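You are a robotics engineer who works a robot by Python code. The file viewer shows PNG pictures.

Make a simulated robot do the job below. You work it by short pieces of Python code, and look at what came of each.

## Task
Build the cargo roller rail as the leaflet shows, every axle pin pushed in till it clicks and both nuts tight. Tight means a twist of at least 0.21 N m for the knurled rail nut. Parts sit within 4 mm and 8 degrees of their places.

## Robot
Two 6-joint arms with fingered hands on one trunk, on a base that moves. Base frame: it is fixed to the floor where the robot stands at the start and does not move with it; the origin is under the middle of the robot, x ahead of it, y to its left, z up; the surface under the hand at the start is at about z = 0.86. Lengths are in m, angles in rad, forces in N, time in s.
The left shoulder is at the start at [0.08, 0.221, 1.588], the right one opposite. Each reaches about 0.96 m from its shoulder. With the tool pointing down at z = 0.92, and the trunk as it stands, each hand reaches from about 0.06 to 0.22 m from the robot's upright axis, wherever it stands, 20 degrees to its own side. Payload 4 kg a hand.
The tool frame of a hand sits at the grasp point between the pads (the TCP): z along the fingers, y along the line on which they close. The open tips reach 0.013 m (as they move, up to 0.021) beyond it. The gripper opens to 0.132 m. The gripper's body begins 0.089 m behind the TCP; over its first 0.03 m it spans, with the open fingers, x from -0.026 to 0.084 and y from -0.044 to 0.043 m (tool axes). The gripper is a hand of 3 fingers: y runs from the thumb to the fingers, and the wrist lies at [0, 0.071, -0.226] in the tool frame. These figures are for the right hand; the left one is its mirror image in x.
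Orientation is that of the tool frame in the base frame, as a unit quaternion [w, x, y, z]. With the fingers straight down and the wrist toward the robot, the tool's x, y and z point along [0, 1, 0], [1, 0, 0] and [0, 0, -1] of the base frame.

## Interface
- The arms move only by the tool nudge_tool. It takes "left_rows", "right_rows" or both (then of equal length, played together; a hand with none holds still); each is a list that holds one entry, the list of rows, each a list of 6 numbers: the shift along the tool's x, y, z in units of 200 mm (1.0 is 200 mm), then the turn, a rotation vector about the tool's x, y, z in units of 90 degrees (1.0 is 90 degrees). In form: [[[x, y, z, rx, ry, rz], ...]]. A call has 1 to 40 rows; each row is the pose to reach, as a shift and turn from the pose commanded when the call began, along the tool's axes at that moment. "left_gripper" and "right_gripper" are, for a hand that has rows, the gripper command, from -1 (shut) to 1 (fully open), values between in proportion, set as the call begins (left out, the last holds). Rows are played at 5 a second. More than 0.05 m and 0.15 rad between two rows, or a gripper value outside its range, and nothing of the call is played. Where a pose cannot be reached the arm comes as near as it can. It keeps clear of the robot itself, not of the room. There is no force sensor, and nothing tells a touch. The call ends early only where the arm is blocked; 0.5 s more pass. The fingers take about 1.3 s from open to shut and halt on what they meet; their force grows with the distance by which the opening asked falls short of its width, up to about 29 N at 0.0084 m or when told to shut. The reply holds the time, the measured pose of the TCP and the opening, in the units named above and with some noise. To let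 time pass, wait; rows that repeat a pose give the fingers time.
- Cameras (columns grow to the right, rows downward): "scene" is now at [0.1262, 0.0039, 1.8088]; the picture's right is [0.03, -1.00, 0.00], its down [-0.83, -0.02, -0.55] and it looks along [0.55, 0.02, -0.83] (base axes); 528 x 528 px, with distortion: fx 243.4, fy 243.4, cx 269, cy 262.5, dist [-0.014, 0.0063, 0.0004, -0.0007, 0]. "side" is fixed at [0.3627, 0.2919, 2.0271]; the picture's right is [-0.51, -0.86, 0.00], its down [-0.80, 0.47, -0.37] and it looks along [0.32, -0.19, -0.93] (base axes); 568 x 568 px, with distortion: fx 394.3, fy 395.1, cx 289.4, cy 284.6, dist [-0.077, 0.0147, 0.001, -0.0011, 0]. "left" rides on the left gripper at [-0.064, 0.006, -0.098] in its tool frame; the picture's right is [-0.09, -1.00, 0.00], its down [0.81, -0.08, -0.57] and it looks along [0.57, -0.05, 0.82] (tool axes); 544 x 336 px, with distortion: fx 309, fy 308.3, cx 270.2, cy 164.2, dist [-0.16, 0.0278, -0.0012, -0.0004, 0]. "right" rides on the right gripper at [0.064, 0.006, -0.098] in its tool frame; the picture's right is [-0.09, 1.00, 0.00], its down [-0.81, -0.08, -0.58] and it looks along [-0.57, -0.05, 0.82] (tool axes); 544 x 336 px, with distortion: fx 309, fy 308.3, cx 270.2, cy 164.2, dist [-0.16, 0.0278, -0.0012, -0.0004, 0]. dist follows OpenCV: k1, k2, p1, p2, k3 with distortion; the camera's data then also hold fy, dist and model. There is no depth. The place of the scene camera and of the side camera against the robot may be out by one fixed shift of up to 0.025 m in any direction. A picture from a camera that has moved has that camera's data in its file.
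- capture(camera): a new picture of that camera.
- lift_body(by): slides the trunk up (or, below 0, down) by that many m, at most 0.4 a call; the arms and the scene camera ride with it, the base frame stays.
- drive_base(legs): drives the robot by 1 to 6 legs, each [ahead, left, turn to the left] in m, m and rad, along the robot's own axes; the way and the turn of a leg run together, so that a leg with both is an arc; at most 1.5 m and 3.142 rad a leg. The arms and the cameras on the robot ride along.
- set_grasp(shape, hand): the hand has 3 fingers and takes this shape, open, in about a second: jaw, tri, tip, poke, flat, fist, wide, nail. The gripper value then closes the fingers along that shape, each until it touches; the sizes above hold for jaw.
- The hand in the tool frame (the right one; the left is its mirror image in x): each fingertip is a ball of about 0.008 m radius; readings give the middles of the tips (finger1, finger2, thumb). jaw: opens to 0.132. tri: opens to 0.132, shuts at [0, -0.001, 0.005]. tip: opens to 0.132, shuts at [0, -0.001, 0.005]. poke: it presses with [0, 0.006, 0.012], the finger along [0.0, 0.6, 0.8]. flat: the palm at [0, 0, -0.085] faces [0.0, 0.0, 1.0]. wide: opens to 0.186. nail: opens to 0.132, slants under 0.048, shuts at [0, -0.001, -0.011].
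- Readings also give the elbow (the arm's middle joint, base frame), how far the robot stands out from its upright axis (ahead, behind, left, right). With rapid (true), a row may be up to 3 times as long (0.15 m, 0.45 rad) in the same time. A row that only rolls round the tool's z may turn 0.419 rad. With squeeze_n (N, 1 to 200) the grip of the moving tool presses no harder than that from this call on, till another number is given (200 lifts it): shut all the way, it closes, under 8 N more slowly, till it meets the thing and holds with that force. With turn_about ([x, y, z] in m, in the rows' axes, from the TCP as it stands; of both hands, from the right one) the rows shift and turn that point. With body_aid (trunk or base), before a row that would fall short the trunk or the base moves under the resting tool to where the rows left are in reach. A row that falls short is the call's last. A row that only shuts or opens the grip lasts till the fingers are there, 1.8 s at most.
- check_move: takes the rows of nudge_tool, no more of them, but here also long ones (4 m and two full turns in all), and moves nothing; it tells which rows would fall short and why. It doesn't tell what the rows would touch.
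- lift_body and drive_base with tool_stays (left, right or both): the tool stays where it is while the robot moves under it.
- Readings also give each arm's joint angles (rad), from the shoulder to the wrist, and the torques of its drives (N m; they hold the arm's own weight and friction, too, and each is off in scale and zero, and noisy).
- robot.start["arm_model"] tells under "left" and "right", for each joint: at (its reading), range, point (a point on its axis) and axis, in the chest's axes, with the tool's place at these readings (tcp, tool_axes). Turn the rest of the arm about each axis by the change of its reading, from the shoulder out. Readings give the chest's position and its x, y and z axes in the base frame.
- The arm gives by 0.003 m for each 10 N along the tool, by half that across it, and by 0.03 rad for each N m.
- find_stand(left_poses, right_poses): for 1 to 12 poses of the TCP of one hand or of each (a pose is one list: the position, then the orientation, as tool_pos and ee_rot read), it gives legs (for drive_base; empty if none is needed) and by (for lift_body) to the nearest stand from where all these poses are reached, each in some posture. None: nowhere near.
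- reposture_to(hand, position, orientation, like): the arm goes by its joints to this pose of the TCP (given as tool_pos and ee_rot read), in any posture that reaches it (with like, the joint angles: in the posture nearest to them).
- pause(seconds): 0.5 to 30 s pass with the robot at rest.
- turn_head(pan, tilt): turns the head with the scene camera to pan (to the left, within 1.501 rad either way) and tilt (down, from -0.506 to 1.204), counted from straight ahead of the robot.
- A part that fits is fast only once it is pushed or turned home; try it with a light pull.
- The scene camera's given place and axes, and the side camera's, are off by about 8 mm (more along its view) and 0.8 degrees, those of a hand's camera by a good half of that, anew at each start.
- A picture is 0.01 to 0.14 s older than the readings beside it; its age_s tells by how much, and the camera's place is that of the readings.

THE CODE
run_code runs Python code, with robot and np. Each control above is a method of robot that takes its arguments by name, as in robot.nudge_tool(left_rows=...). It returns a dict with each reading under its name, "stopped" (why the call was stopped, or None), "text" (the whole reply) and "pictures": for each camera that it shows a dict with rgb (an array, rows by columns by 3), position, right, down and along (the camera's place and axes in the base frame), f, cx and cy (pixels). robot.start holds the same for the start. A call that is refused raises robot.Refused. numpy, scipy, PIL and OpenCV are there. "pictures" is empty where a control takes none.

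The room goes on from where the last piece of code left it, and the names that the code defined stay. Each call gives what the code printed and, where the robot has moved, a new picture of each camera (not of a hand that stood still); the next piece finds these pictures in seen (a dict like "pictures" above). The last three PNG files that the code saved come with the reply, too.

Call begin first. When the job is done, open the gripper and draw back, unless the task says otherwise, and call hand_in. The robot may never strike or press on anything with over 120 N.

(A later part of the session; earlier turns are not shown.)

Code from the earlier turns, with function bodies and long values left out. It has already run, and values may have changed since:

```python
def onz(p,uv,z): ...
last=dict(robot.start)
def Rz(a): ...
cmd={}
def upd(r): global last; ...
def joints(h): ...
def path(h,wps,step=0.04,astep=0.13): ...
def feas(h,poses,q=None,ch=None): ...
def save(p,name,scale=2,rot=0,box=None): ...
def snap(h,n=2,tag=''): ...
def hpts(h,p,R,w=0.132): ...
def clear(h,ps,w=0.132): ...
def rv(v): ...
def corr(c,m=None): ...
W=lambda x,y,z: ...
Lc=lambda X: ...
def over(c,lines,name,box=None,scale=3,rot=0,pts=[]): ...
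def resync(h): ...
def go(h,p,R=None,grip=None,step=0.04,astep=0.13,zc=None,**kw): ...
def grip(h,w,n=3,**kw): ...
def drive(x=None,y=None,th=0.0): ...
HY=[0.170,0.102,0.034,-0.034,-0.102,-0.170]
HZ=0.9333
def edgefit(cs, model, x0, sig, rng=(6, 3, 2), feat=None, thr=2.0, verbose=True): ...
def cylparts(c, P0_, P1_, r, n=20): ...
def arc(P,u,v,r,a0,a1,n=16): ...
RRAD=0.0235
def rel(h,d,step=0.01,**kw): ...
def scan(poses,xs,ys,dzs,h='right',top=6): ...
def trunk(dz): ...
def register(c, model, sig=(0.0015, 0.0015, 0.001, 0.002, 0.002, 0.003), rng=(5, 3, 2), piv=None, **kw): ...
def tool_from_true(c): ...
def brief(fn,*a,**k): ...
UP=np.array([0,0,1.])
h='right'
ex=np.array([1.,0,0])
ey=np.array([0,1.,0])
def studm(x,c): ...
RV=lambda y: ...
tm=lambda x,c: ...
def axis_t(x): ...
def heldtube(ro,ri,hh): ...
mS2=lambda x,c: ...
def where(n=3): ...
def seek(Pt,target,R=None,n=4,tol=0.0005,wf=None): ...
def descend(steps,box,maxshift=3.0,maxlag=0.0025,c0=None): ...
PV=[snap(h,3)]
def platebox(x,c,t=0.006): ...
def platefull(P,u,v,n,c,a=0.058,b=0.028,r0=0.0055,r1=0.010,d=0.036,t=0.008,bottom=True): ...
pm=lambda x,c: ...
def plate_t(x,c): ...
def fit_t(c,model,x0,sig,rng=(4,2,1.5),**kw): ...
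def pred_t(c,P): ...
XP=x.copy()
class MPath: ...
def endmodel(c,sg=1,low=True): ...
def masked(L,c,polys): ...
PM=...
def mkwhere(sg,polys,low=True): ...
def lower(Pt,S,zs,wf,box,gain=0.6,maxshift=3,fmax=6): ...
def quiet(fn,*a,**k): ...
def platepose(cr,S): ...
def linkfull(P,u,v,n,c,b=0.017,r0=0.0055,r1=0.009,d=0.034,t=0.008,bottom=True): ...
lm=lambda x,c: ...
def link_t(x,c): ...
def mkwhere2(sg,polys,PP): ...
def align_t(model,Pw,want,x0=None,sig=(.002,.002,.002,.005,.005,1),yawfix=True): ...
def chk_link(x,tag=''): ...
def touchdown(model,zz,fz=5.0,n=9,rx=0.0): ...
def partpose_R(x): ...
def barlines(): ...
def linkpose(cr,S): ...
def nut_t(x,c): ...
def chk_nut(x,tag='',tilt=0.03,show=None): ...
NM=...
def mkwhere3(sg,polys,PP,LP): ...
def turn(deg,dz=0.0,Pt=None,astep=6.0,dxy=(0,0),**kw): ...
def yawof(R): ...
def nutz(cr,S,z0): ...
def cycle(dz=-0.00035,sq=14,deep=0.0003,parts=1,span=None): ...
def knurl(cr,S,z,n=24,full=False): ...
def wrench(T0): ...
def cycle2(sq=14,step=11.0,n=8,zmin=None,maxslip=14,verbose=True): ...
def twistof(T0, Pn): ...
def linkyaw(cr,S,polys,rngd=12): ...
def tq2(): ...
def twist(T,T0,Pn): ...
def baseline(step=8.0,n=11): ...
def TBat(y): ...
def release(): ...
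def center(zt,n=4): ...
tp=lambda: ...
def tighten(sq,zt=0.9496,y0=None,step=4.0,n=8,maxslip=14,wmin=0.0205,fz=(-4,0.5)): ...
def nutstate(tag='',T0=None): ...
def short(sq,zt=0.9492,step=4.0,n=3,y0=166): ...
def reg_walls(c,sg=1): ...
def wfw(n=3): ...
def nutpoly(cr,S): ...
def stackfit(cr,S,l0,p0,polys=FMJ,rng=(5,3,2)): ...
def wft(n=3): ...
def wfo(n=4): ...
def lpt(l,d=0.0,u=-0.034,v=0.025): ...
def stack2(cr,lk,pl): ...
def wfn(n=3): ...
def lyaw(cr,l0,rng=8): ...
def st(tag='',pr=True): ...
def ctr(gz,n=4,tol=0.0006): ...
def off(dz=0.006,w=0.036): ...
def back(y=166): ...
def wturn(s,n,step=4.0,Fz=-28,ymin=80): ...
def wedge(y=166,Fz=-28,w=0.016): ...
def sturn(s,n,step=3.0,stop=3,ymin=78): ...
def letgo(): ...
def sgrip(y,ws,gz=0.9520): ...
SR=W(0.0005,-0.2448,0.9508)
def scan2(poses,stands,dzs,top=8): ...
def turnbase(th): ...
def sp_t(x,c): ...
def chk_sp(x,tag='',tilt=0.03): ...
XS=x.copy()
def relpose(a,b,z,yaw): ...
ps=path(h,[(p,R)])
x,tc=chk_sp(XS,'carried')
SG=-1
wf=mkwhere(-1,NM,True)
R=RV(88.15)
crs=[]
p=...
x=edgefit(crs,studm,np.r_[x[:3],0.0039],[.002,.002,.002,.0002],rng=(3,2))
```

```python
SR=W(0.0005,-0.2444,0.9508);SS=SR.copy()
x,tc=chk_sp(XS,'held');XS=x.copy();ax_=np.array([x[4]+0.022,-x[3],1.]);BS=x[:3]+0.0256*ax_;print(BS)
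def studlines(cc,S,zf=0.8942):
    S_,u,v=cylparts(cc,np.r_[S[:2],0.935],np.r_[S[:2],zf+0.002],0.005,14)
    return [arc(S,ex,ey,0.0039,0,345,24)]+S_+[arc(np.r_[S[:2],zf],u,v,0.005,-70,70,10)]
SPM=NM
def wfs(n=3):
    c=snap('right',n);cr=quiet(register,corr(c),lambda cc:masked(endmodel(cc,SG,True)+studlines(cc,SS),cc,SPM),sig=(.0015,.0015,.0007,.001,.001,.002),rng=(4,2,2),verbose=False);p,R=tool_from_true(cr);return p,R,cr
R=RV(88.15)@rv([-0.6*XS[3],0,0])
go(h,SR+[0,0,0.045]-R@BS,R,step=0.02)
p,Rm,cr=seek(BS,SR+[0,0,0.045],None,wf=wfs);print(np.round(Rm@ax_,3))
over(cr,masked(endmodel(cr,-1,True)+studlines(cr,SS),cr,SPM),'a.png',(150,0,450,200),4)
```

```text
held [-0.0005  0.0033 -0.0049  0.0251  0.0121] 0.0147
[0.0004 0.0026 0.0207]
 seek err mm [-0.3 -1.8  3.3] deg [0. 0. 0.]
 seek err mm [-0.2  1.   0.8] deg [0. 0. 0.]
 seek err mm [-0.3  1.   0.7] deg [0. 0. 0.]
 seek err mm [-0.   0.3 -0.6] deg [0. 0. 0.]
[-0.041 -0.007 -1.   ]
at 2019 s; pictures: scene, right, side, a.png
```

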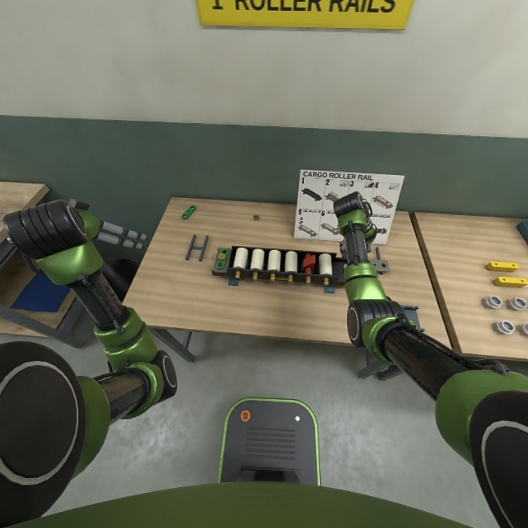

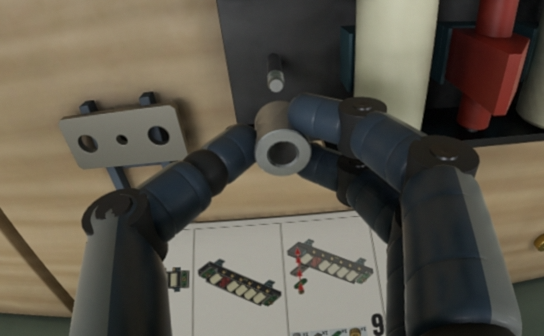

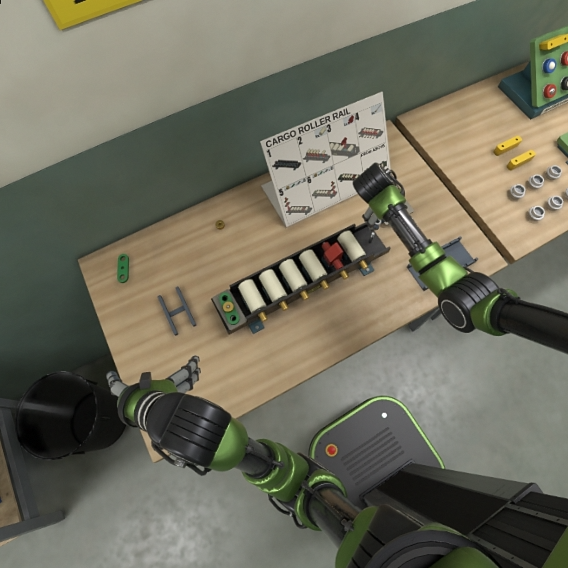

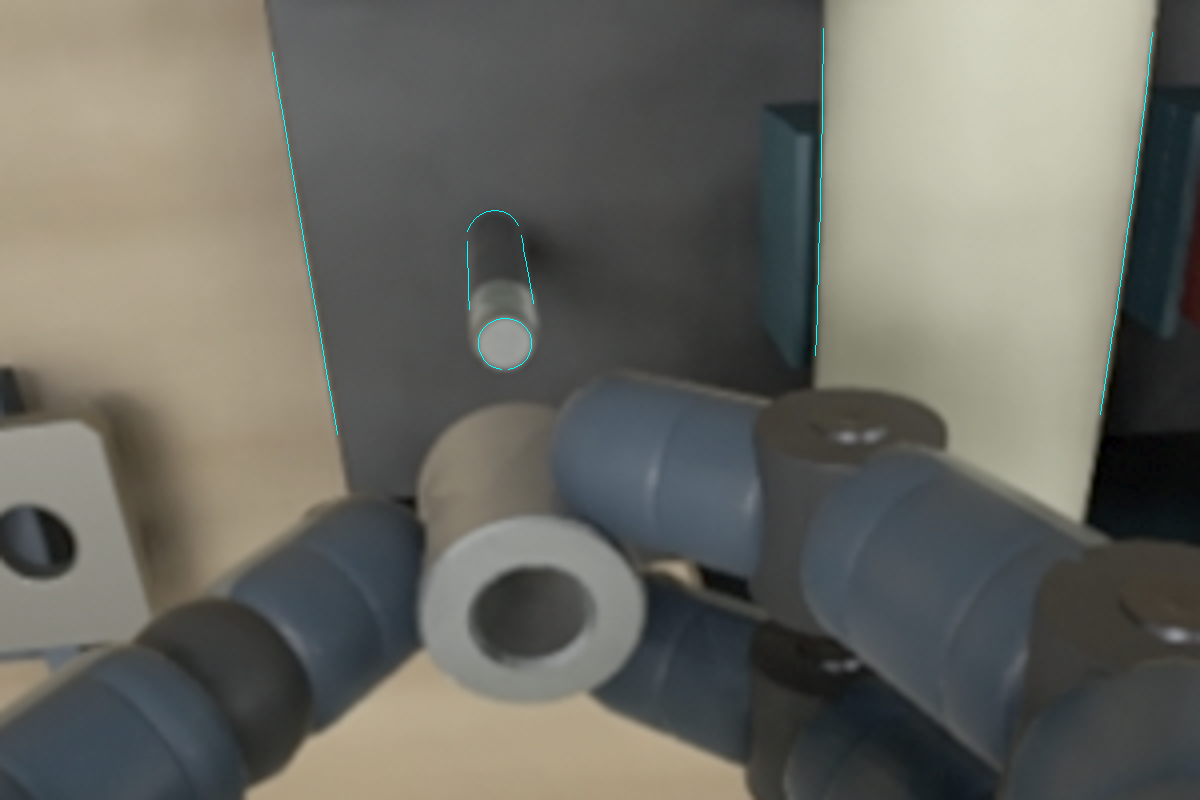

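```python
for i in range(3): XS,tc=chk_sp(XS,'held')
ax_=np.array([XS[4]+0.015,-XS[3],1.]);BS=XS[:3]+0.0256*ax_;print(BS)
p,Rm,cr=wfs();a=Rm@ax_;dR=np.cross(a,[0,0,-1.]);Rn=rv(0.7*dR)@cmd[h][1];print(np.degrees(dR))
go(h,cmd[h][0]+(cmd[h][1]-Rn)@BS+[0,0,-0.012],Rn,step=0.01)
p,Rm,cr=seek(BS,SR+[0,0,0.033],None,wf=wfs)
o=lower(BS,SR,SR[2]+np.array([0.02,0.012,0.006,0.003,0.0,-0.002,-0.004,-0.007,-0.011]),wfs,(262,130,306,172),gain=0.5)
over(o[-1],masked(endmodel(o[-1],-1,True)+studlines(o[-1],SS),o[-1],SPM),'a.png',(150,0,450,200),4)
```

```text
held [-0.0006  0.0033 -0.0048  0.0342  0.0099] 0.0147
held [-0.0005  0.0033 -0.0049  0.035   0.0091] 0.0147
held [-0.0006  0.0033 -0.0048  0.0343  0.0093] 0.0147
[0.     0.0024 0.0208]
[ 0.9239 -1.8546  0.    ]
 seek err mm [ 0.3  0.5 -1.8] deg [0. 0. 0.]
 seek err mm [0.4 0.1 0.1] deg [0. 0. 0.]
want z 0.9708 is 0.9717 off [-0.4 -0.2] shift [0.01 0.03] F [ 0.3  0.1 -0.4] w 0.014
want z 0.9628 is 0.9635 off [-0.6 -0.4] shift [0.03 0.05] F [ 0.4  0.2 -0.1] w 0.014
want z 0.9568 is 0.9572 off [-0.1  0.2] shift [0.06 0.01] F [0.2 0.3 0.4] w 0.014
want z 0.9538 is 0.9550 off [ 0.4 -0.3] shift [0.06 0.02] F [ 0.2 -0.   0. ] w 0.014
want z 0.9508 is 0.9511 off [ 0.1 -1. ] shift [0.11 0.03] F [ 0.2  0.  -0.6] w 0.014
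want z 0.9488 is 0.9494 off [-0.2 -0.8] shift [ 0.09 -0.01] F [ 0.2  0.1 -0. ] w 0.014
want z 0.9468 is 0.9474 off [ 0.  -0.4] shift [ 0.09 -0.  ] F [0.1 0.3 0.4] w 0.014
want z 0.9438 is 0.9451 off [0.4 0.1] shift [0.07 0.19] F [ 0.7  0.4 -0. ] w 0.014
want z 0.9398 is 0.9406 off [-0.2  0.5] shift [0.06 0.04] F [ 0.3  0.4 -0.4] w 0.014
at 2029 s; pictures: scene, right, side, a.png
```

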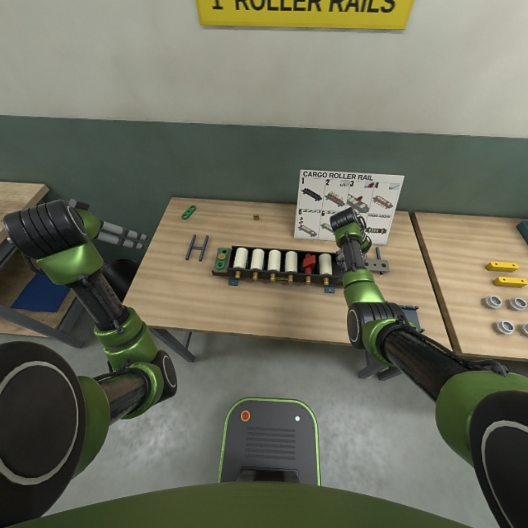

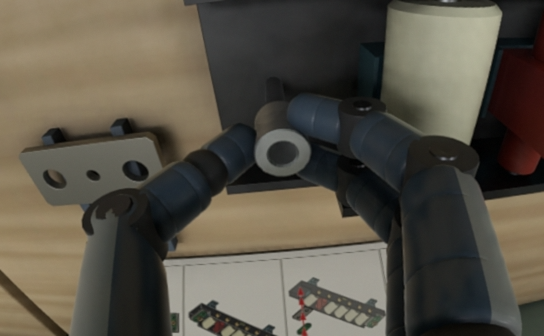

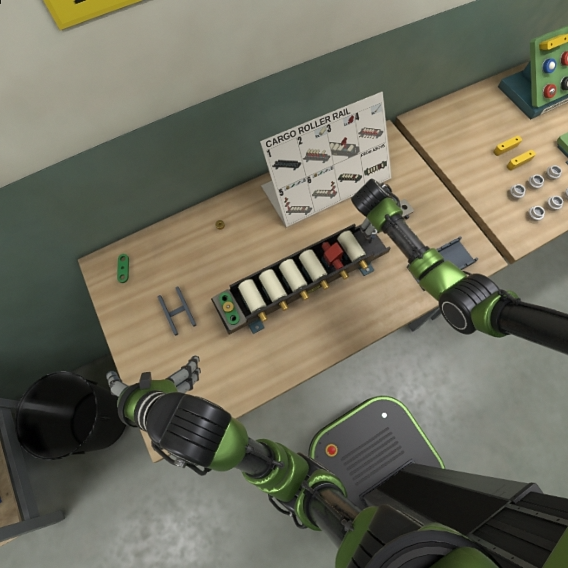

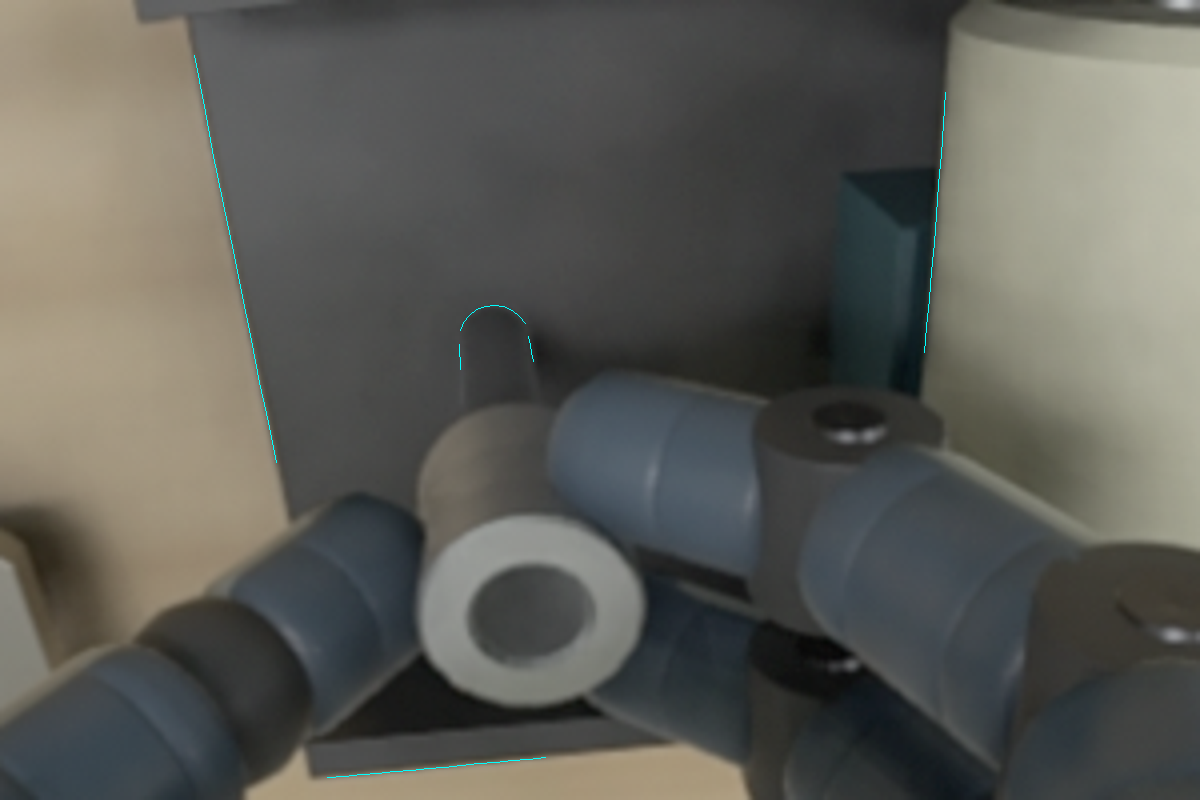

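```python
def rollclear(p,R,w):
    X,r=hpts(h,p,R,w);L=np.array([Lc(a) for a in X]);d=np.hypot(L[:,1]-HY[5],L[:,2]-HZ)-RRAD-r;i=d.argmin();return round(d[i],4),np.round(L[i],3)
print(RRAD,HZ,HY);pf=cmd[h][0]+[0,0,0.8950-0.9406];print(rollclear(pf,cmd[h][1],0.014),rollclear(pf,cmd[h][1],0.028))
o=lower(BS,SR,np.array([0.934,0.927,0.920,0.913,0.907,0.902,0.898,0.8955]),wfs,(262,130,306,172),gain=0.4,maxshift=30,fmax=4)
save(o[-1],'a.png',2)
```

```text
0.0235 0.9333 [0.17, 0.102, 0.034, -0.034, -0.102, -0.17]
(np.float64(0.0256), array([-0.001, -0.235,  0.958])) (np.float64(0.0192), array([-0.001, -0.228,  0.958]))
want z 0.9340 is 0.9343 off [0.4 0.5] shift [0.03 0.14] F [0.3 0.  0.2] w 0.014
want z 0.9270 is 0.9274 off [-0.1  0.2] shift [-0.07  0.13] F [-0.1 -0.4  0. ] w 0.014
want z 0.9200 is 0.9200 off [0.2 0.3] shift [-0.13 -0.3 ] F [-0.  -0.5  0.1] w 0.0139
want z 0.9130 is 0.9135 off [ 0.4 -0.2] shift [ 0.07 -0.51] F [ 0.9 -0.8  0.1] w 0.0139
want z 0.9070 is 0.9067 off [ 0.2 -0.5] shift [ 0.24 -0.67] F [-0.1 -0.4  0.5] w 0.0139
want z 0.9020 is 0.9031 off [0.3 0.2] shift [ 0.2  -0.52] F [ 0.2 -0.   0.6] w 0.0139
want z 0.8980 is 0.8982 off [-0.  -0.1] shift [ 0.04 -0.44] F [-0.1 -0.7 -0.1] w 0.0139
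want z 0.8955 is 0.8953 off [0.1 0.3] shift [ 0.1  -0.25] F [-0.3 -0.1  0.3] w 0.0139
at 2035 s; pictures: scene, right, side, a.png
```

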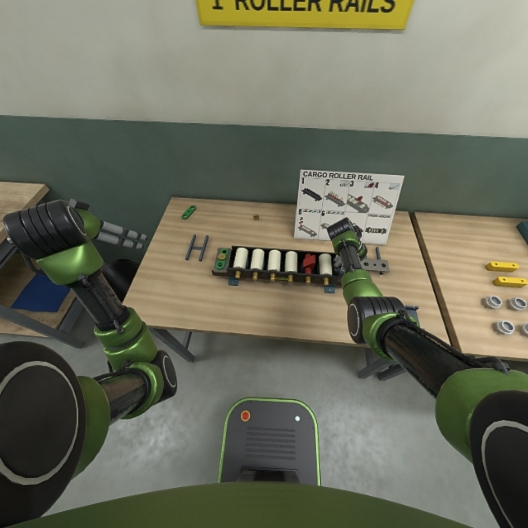

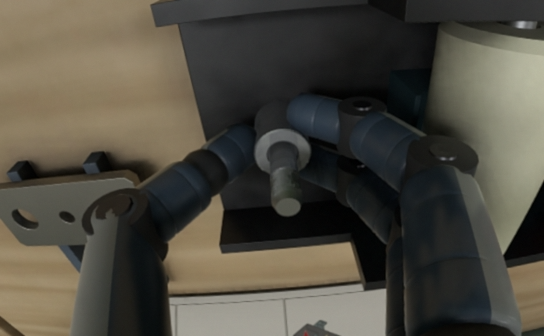

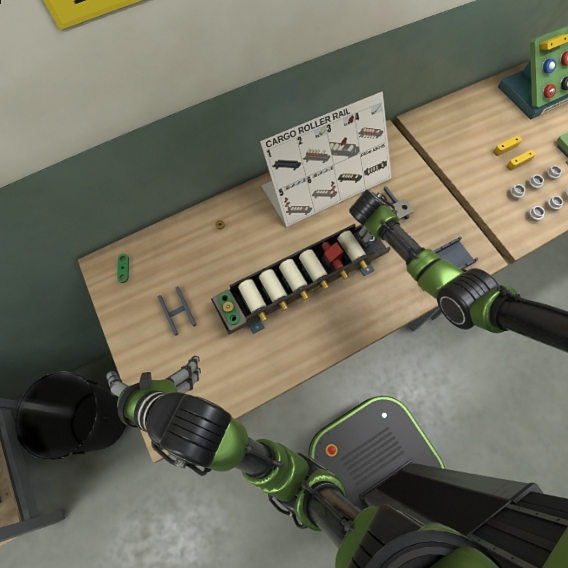

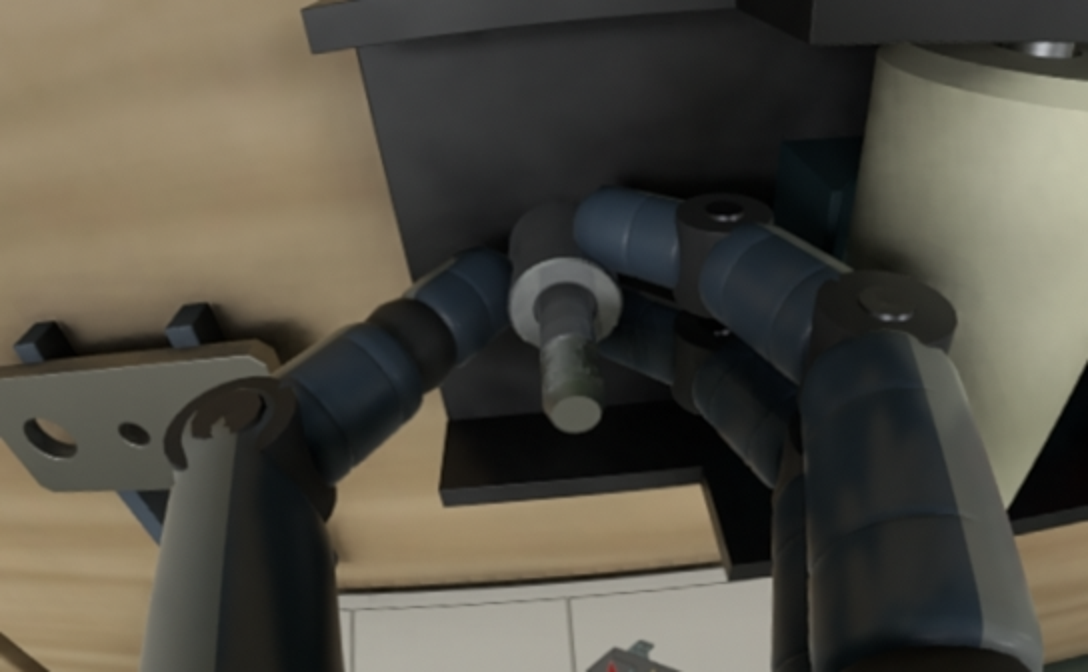

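```python
rel(h,[0,0,-0.001]);grip(h,0.028,4,squeeze_n=200);rel(h,[0,0,0.05],step=0.01);rel(h,[0,0,0.06],step=0.03)
go(h,[0.775,-0.354,1.0],RV(88),grip=1.0,zc=0.97)
upd(robot.pause(seconds=0.6));c=snap(h,3);cc=corr(c)
print(XP, PV if 0 else '')
x=edgefit([cc],lambda x,c:platefull(x[:3],Rz(x[3])@ex,Rz(x[3])@ey,UP,c),[0.7864,-0.3539,0.8825,88],[.004,.004,.001,5],rng=(10,6,3,2));print(np.round(x,4));PR=x.copy()
over(cc,platefull(x[:3],Rz(x[3])@ex,Rz(x[3])@ey,UP,cc),'a.png',None,2)
pk=np.r_[PR[:2],0.8825];pl_=np.r_[SR[:2],0.9285]
xs=[0.08,0.12,0.16,0.2];ys=np.round(np.arange(-0.36,0.25,0.06),2)
print('88->178');scan([(pk,RV(PR[3])),(pl_,RV(178.15)),(pl_+[0,0,0.08],RV(178.15))],xs,ys,[-0.06,-0.03],top=4)
print('88');scan([(pk,RV(PR[3])),(pk+[0,0,0.12],RV(PR[3]))],xs,ys,[-0.06,-0.03],top=4)
print('178');scan([(pl_,RV(178.15)),(pl_+[0,0,0.08],RV(178.15))],xs,ys,[-0.06,-0.03],top=12)
```

```text
[-0.0005  0.0007 -0.0006  0.0063  0.0025 -0.2535] 
fit n 153 med px 0.20 inl 0.97
[ 0.7875 -0.353   0.8822 88.0796]
88->178
(np.float64(0.39), 0.2, np.float64(-0.18), -0.03, 'elbow z 1.19', [-0.23, 0.5, 0.0, 0.76, -0.67, -1.5, -1.18])
(np.float64(0.38), 0.2, np.float64(-0.24), -0.06, 'elbow z 1.17', [-0.34, 0.52, 0.0, 0.82, -0.64, -1.63, -1.14])
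(np.float64(0.36), 0.2, np.float64(-0.18), -0.06, 'elbow z 1.16', [-0.23, 0.45, 0.0, 0.93, -0.67, -1.6, -1.25])
(np.float64(0.33), 0.16, np.float64(-0.18), -0.06, 'elbow z 1.17', [-0.21, 0.63, 0.0, 0.63, -0.68, -1.49, -1.19])

88
(np.float64(0.5), 0.2, np.float64(0.12), -0.06, 'elbow z 1.21', [0.34, 0.52, 0.0, 0.82, -0.72, -1.2, -1.66])
(np.float64(0.46), 0.2, np.float64(0.06), -0.03, 'elbow z 1.23', [0.23, 0.5, 0.0, 0.76, -0.74, -1.21, -1.52])
(np.float64(0.41), 0.2, np.float64(0.06), -0.06, 'elbow z 1.20', [0.23, 0.45, 0.0, 0.93, -0.71, -1.31, -1.6])
(np.float64(0.39), 0.2, np.float64(0.0), -0.03, 'elbow z 1.22', [0.12, 0.45, 0.0, 0.84, -0.73, -1.31, -1.45])

178
(np.float64(0.7), 0.2, np.float64(-0.36), -0.06, 'elbow z 1.21', [-0.78, 0.46, 0.0, 1.07, -0.56, -1.07, -2.18])
(np.float64(0.64), 0.2, np.float64(-0.36), -0.03, 'elbow z 1.24', [-0.78, 0.48, 0.0, 0.94, -0.59, -0.99, -2.11])
(np.float64(0.63), 0.2, np.float64(-0.3), -0.03, 'elbow z 1.21', [-0.69, 0.34, 0.0, 1.16, -0.53, -1.0, -2.24])
(np.float64(0.61), 0.16, np.float64(-0.3), -0.03, 'elbow z 1.23', [-0.64, 0.45, 0.0, 0.99, -0.52, -0.93, -2.26])
(np.float64(0.59), 0.16, np.float64(-0.36), -0.06, 'elbow z 1.22', [-0.73, 0.57, 0.0, 0.89, -0.56, -0.99, -2.18])
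(np.float64(0.59), 0.2, np.float64(-0.3), -0.06, 'elbow z 1.18', [-0.69, 0.33, 0.0, 1.26, -0.5, -1.09, -2.3])
(np.float64(0.57), 0.16, np.float64(-0.3), -0.06, 'elbow z 1.20', [-0.64, 0.43, 0.0, 1.11, -0.49, -1.02, -2.32])
(np.float64(0.55), 0.12, np.float64(-0.3), -0.06, 'elbow z 1.22', [-0.6, 0.54, 0.0, 0.92, -0.49, -0.93, -2.32])
(np.float64(0.52), 0.2, np.float64(-0.24), -0.03, 'elbow z 1.20', [-0.59, 0.23, 0.0, 1.31, -0.46, -1.0, -2.38])
(np.float64(0.49), 0.16, np.float64(-0.24), -0.03, 'elbow z 1.21', [-0.55, 0.33, 0.0, 1.17, -0.45, -0.94, -2.4])
(np.float64(0.48), 0.2, np.float64(-0.24), -0.06, 'elbow z 1.17', [-0.59, 0.22, 0.0, 1.41, -0.44, -1.08, -2.42])
(np.float64(0.47), 0.12, np.float64(-0.3), -0.03, 'elbow z 1.25', [-0.6, 0.58, 0.0, 0.77, -0.54, -0.83, -2.25])
at 2042 s; pictures: scene, right, side, a.png
```

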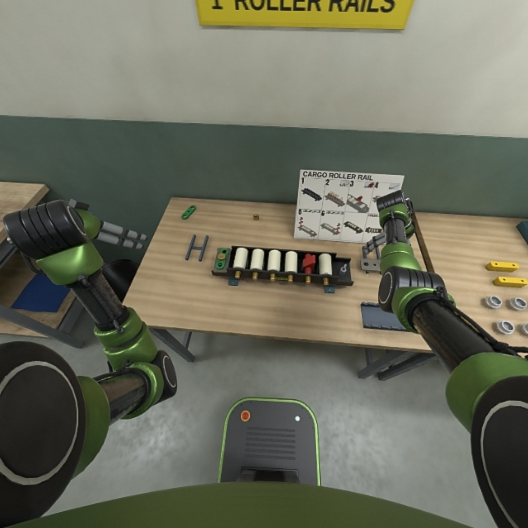

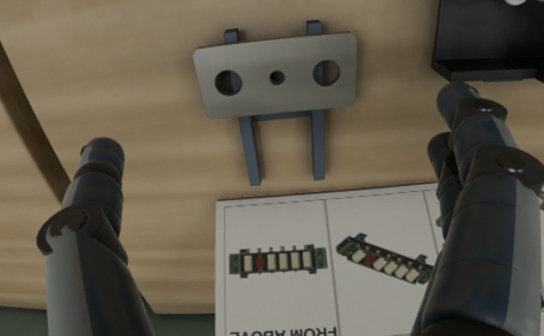

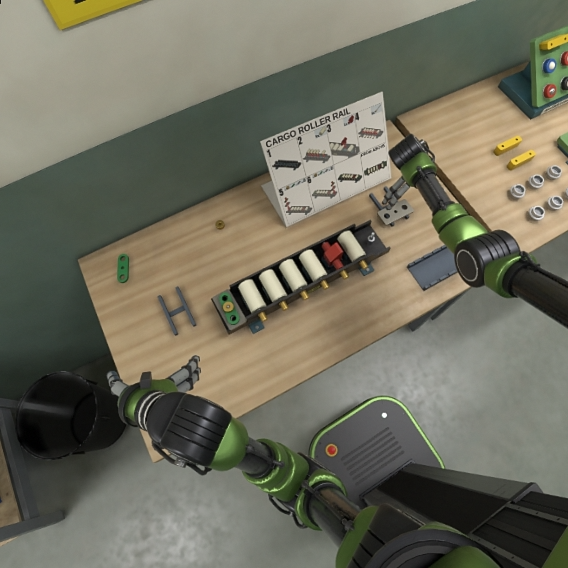

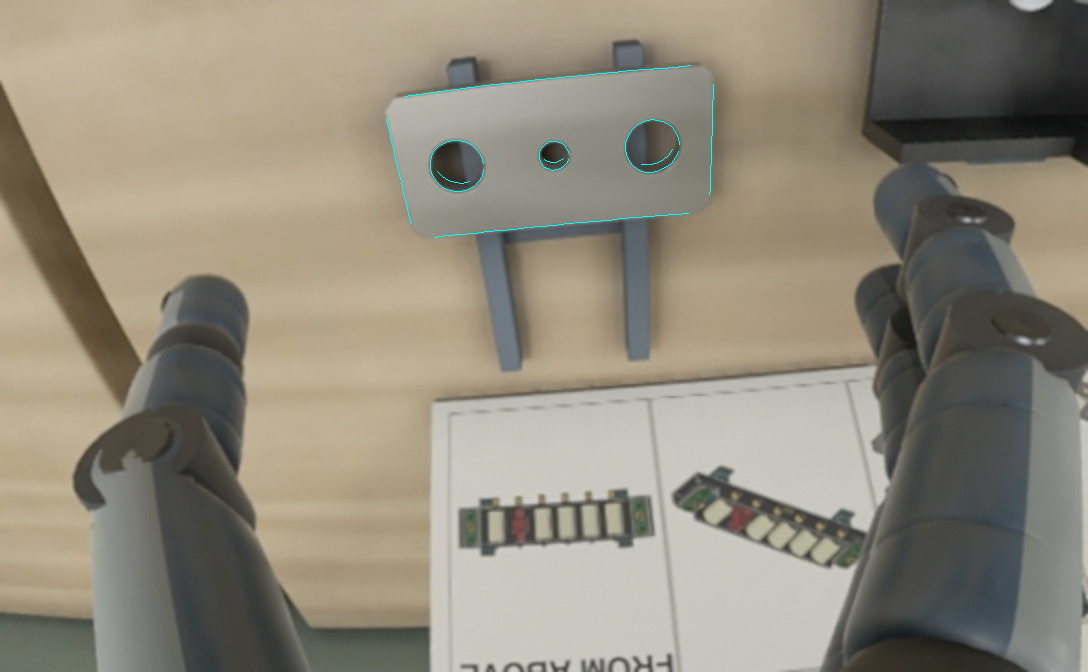

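```python
sc_=seen['scene']
for uv in((362,376),(380,378),(220,430),(268,398),(315,415),(222,415)):
    print(uv,np.round(onz(sc_,uv,0.0),3),np.round(onz(sc_,uv,0.28),3))
save(sc_,'a.png',4,box=(200,320,460,500))
```

```text
(362, 376) [ 0.496 -0.551  0.   ] [ 0.45  -0.454  0.28 ]
(380, 378) [ 0.488 -0.668  0.   ] [ 0.443 -0.553  0.28 ]
(220, 430) [0.163 0.346 0.   ] [0.17 0.3  0.28]
(268, 398) [0.343 0.067 0.   ] [0.321 0.066 0.28 ]
(315, 415) [ 0.263 -0.225  0.   ] [ 0.254 -0.18   0.28 ]
(222, 415) [0.239 0.345 0.   ] [0.234 0.299 0.28 ]
at 2042 s; pictures: a.png
```

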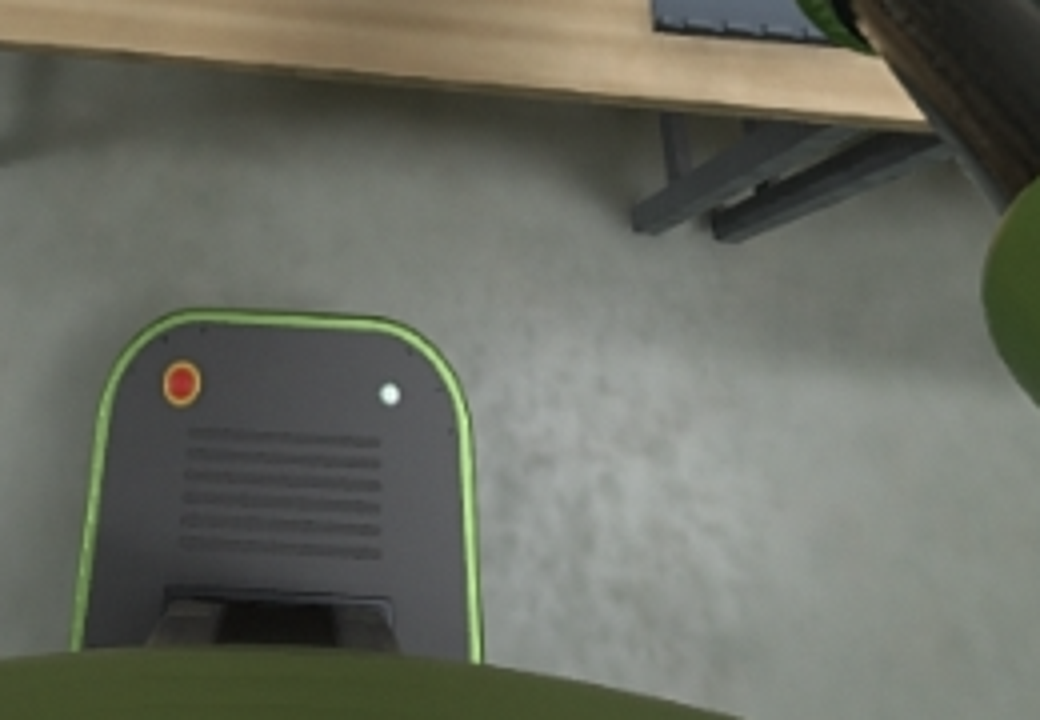

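```python
p,R=relpose(0.58,-0.22,1.05,88);go(h,p,R,zc=1.0)
drive(0.19,-0.185);trunk(-0.04);resync(h)
R=RV(PR[3]);go(h,np.r_[PR[:2],0.95],R,zc=0.93)
x=align_t(plate_t,PR[:3],[0,0,0.05]);x=align_t(plate_t,PR[:3],[0,0,0.02])
print(np.round(joints(h),2))
c=snap(h,3);x,tc=fit_t(c,plate_t,np.r_[0,0,0.02,0,0,0],[.002,.002,.002,.005,.005,1]);print(np.round(x,4));over(tc,plate_t(x,tc),'a.png',None,2)
```

```text
Traceback (most recent call last):
  File "code218", line 2, in <module>
    p,R=relpose(0.58,-0.22,1.05,88);go(h,p,R,zc=1.0)
                                    ~~^^^^^^^^^^^^^^
  File "code23", line 11, in go
    if c[0]<zc or c[1]<0.02: raise Exception('clearance %s'%(c,))
                             ^^^^^^^^^^^^^^^^^^^^^^^^^^^^^^^^^^^^
Exception: clearance (np.float64(0.994), np.float64(0.192))
at 2042 s; pictures: none, as the robot has not moved
```

```python
p,R=relpose(0.58,-0.22,1.05,88);go(h,p,R,zc=0.99)
drive(0.19,-0.185);trunk(-0.04);resync(h)
R=RV(PR[3]);go(h,np.r_[PR[:2],1.0],R,zc=0.98);go(h,np.r_[PR[:2],0.94],R,zc=0.92)
x=align_t(plate_t,PR[:3],[0,0,0.045]);x=align_t(plate_t,PR[:3],[0,0,0.02])
print(np.round(joints(h),2))
c=snap(h,3);x,tc=fit_t(c,plate_t,np.r_[0,0,0.02,0,0,0],[.002,.002,.002,.005,.005,1]);print(np.round(x,4));over(tc,plate_t(x,tc),'a.png',None,2)
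```

```text
drive None [0.186, -0.1864, 0.011] [0.1966, -0.1886, 1.5346]
lift None [0.1931, -0.1862, 1.546]
fit n 169 med px 0.24 inl 0.93
[ 0.0009 -0.0013  0.0552  0.0048 -0.0074  0.0194]
fit n 170 med px 0.23 inl 0.91
[-0.0006  0.0005  0.0456  0.0021 -0.0083 -0.0386]
[-0.22  0.45  0.    0.95 -0.67 -1.61 -1.25]
fit n 160 med px 0.24 inl 0.86
[ 0.0007  0.0003  0.0201  0.0015 -0.0074 -0.0963]
at 2054 s; pictures: scene, right, left, side, a.png
```

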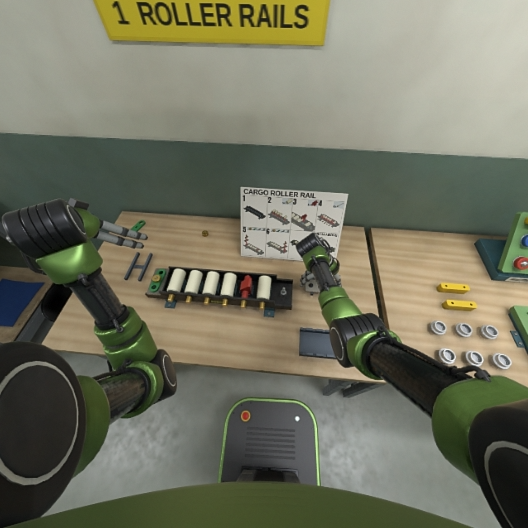

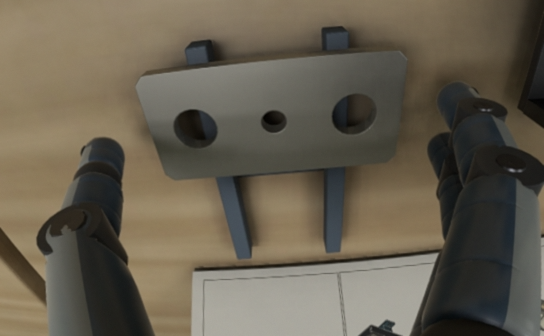

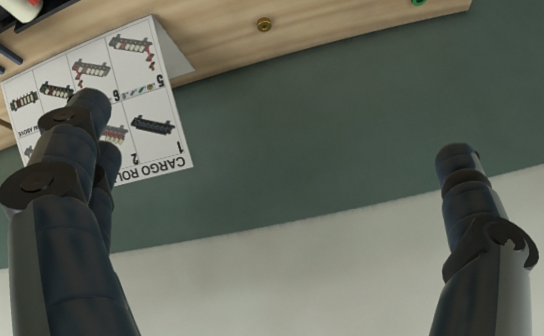

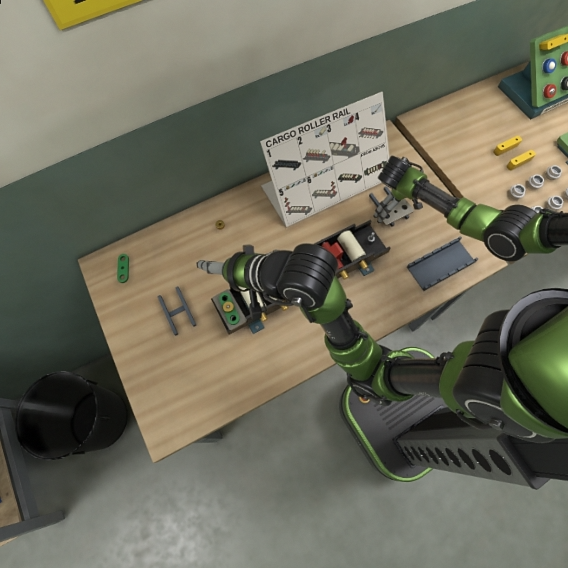

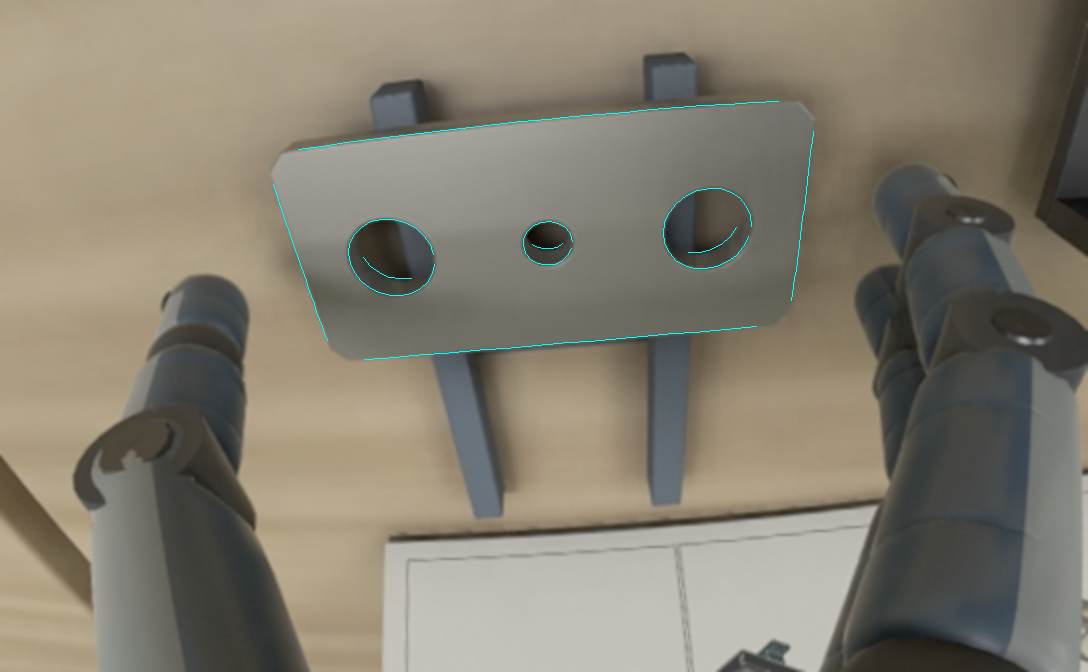

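```python
def chk_pl(x,tag=''):
    c=snap(h,3);x,tc=fit_t(c,plate_t,np.array(x,float),[.002,.002,.002,.03,.03,2],verbose=False);print(tag,np.round(x,4),last['right_grip_width'],tp());return x,tc
go(h,cmd[h][0]+cmd[h][1]@np.r_[x[0],x[1]+0.0005,x[2]+0.0003],step=0.006);upd(robot.pause(seconds=0.6))
x,tc=chk_pl([0,0,0,0,0,0],'down')
grip(h,0.0,6,squeeze_n=7);x,tc=chk_pl(x,'7N')
grip(h,0.0,3,squeeze_n=22);x,tc=chk_pl(x,'22N')
rel(h,[0,0,0.015],step=0.005);x,tc=chk_pl(x,'up')
over(tc,plate_t(x,tc),'a.png',None,2)
```

```text
down [-0.0002 -0.0007 -0.0011 -0.0005 -0.0028 -0.0954] 0.132 [[73.7, 4.3], [74.1, 5.2], [-74.5, 4.1]]
7N [-0.0002 -0.0007 -0.0011 -0.0004 -0.0036 -0.0768] 0.1153 [[62.4, 6.3], [62.4, 5.7], [-66.3, 4.7]]
22N [-0.0002  0.0003 -0.0015  0.0048 -0.0043 -0.0945] 0.1122 [[62.4, 6.3], [62.4, 5.7], [-64.1, 5.4]]
up [-0.0001  0.0002 -0.0016  0.0077  0.0011 -0.1279] 0.1123 [[62.4, 6.3], [62.4, 5.7], [-63.7, 3.5]]
at 2060 s; pictures: scene, right, side, a.png
```

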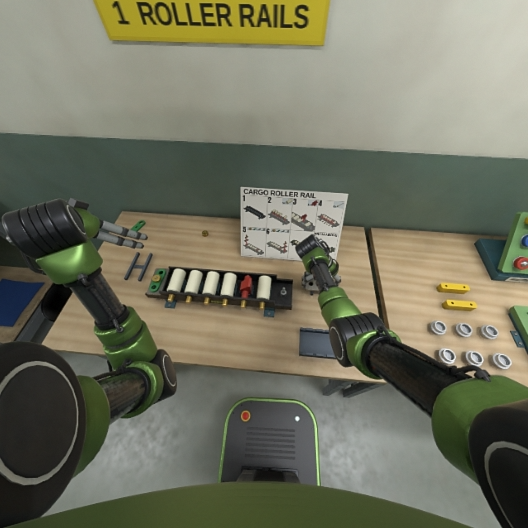

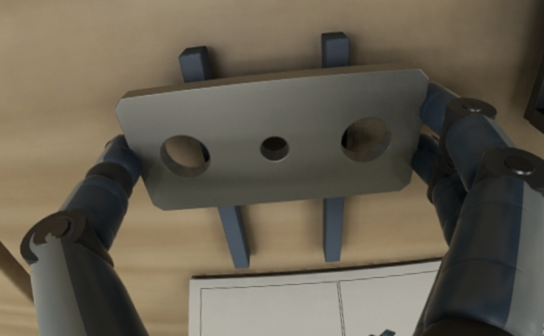

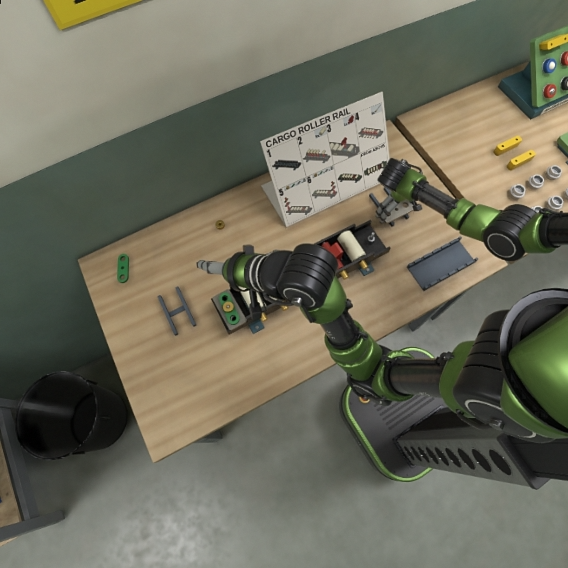

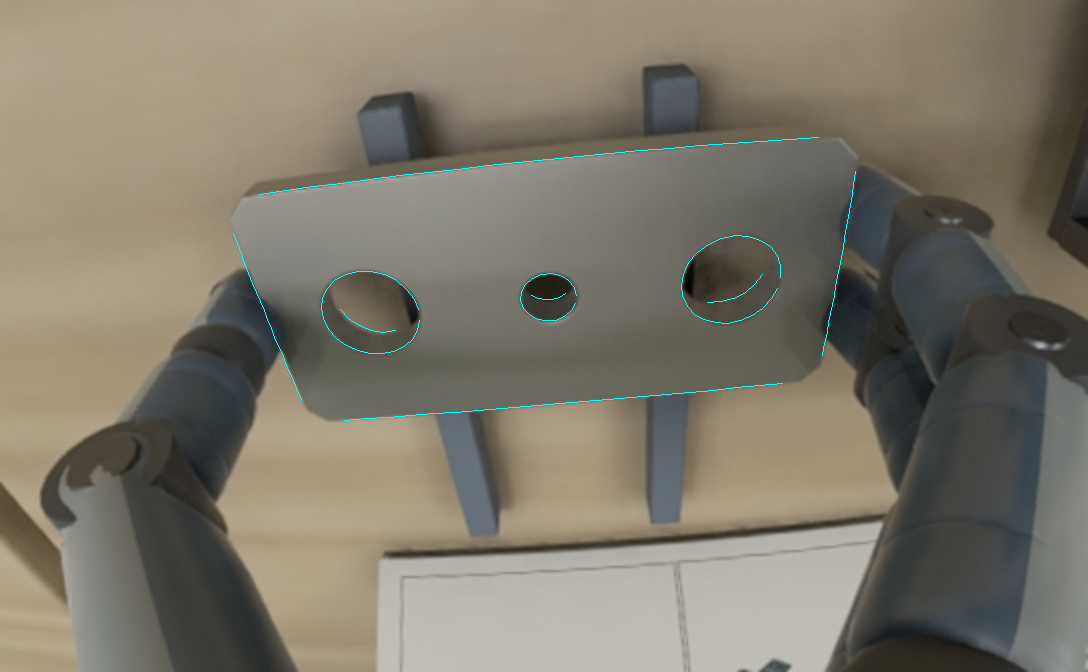

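```python
XP=x.copy()
rel(h,[0,0,0.11],step=0.02);x,tc=chk_pl(XP,'high')
go(h,[0.745,-0.28,1.015],RV(130),step=0.02,astep=0.1,zc=0.995)
go(h,np.r_[SR[:2],1.015],RV(178.15),step=0.02,astep=0.1,zc=0.995)
XP,tc=chk_pl(XP,'over');print(np.round(joints(h),2))
wf=mkwhere(-1,PM,True);p,Rm,cr=wf()
over(cr,masked(endmodel(cr,-1,True)+studlines(cr,SS,0.9198),cr,PM),'a.png',None,2)
```

```text
high [-0.0001  0.0002 -0.0016  0.0077  0.0042 -0.1552] 0.1123 [[62.4, 6.3], [62.4, 5.7], [-63.7, 3.5]]
over [-0.0002  0.0002 -0.0015  0.0061 -0.0029 -0.1707] 0.1123 [[62.4, 6.3], [62.4, 5.7], [-63.7, 3.5]]
[-0.47  0.16  0.    1.69 -0.34 -1.24 -2.62]
 reg mm [0.1 0.5 0.7] deg [ 0.01 -0.01  0.14]
at 2066 s; pictures: scene, right, side, a.png
```

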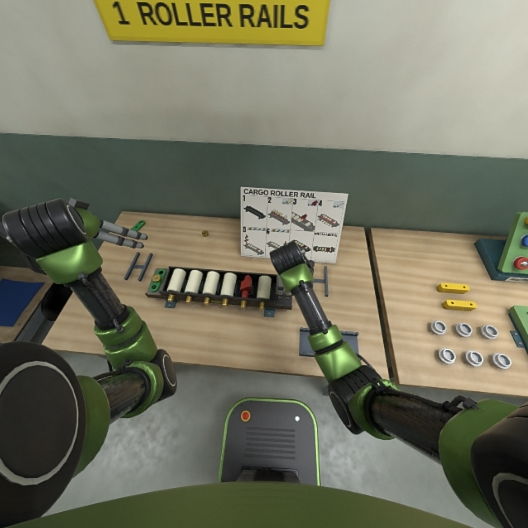

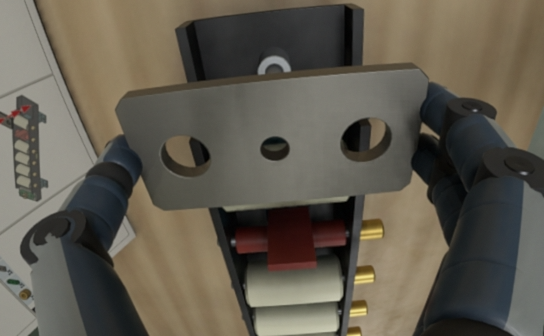

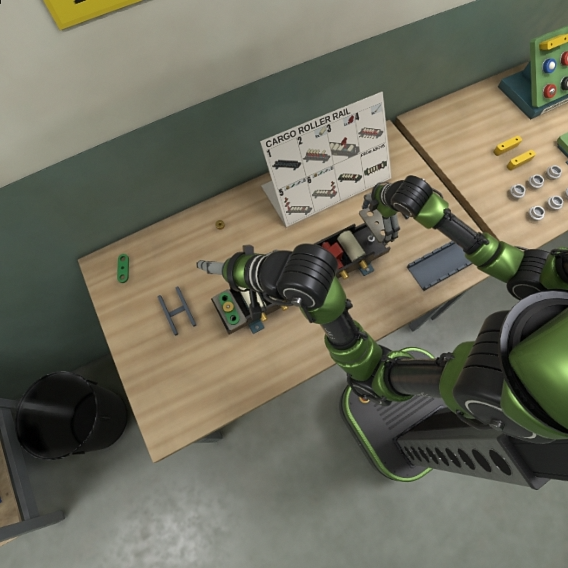

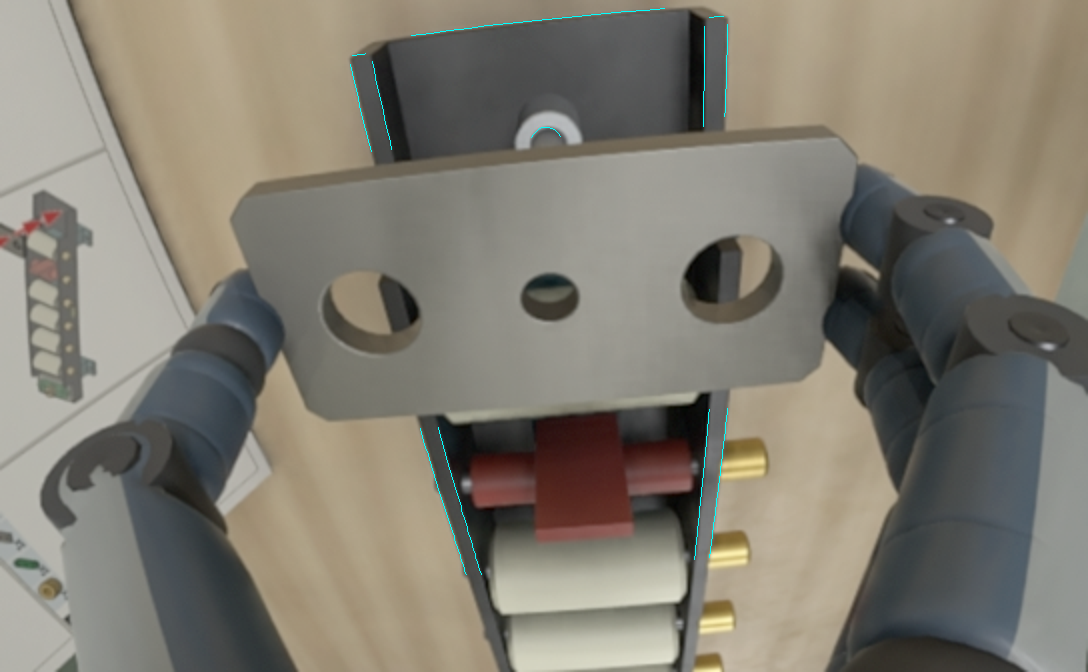

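```python
Rp_=partpose_R(XP);Pt=XP[:3]+Rp_@[0,0,0.008];Rt=RV(178.15)@Rp_.T
rel(h,[0,0,-0.035],step=0.01)
p,Rm,cr=brief(seek,Pt,SR+[0,0,0.012],Rt,wf=wf)
o=lower(Pt,SR,SR[2]+np.array([0.006,0.003,0.001,-0.001,-0.003,-0.006,-0.010]),wf,(165,125,215,180),gain=0.6)
over(o[-1],masked(endmodel(o[-1],-1,True),o[-1],PM)+[arc(SR,ex,ey,0.0039,0,345,24)],'a.png',None,2)
```

```text
seek err mm [-0.5 -1.5 -8.8] deg [-0.22  0.24 -0.03]
 seek err mm [-0.7  0.1 -0.2] deg [-0.2   0.21 -0.04]
 seek err mm [ 0.4  0.2 -0. ] deg [ 0.36 -0.32 -0.03]

want z 0.9568 is 0.9570 off [-0.9  0.2] shift [-0.65 -0.26] F [ 0.4  0.  -0.3] w 0.1123
want z 0.9538 is 0.9539 off [-0.8  0.7] shift [-0.58 -0.25] F [ 0.7 -0.1 -1.2] w 0.1123
want z 0.9518 is 0.9521 off [0.  0.1] shift [-0.64 -0.23] F [ 0.4 -0.1 -0.1] w 0.1123
want z 0.9498 is 0.9501 off [ 0.4 -0.2] shift [-0.59 -0.22] F [ 0.5 -0.3 -0.2] w 0.1123
want z 0.9478 is 0.9481 off [0.6 0.4] shift [-0.52 -0.26] F [0.4 0.1 0.2] w 0.1123
want z 0.9448 is 0.9447 off [ 0.  -0.3] shift [-0.41  0.18] F [ 0.4 -0.9 -0.7] w 0.1123
want z 0.9408 is 0.9408 off [-0.5 -0.1] shift [-0.85  0.06] F [-0.2 -1.4 -0.6] w 0.1122
at 2075 s; pictures: scene, right, side, a.png
```

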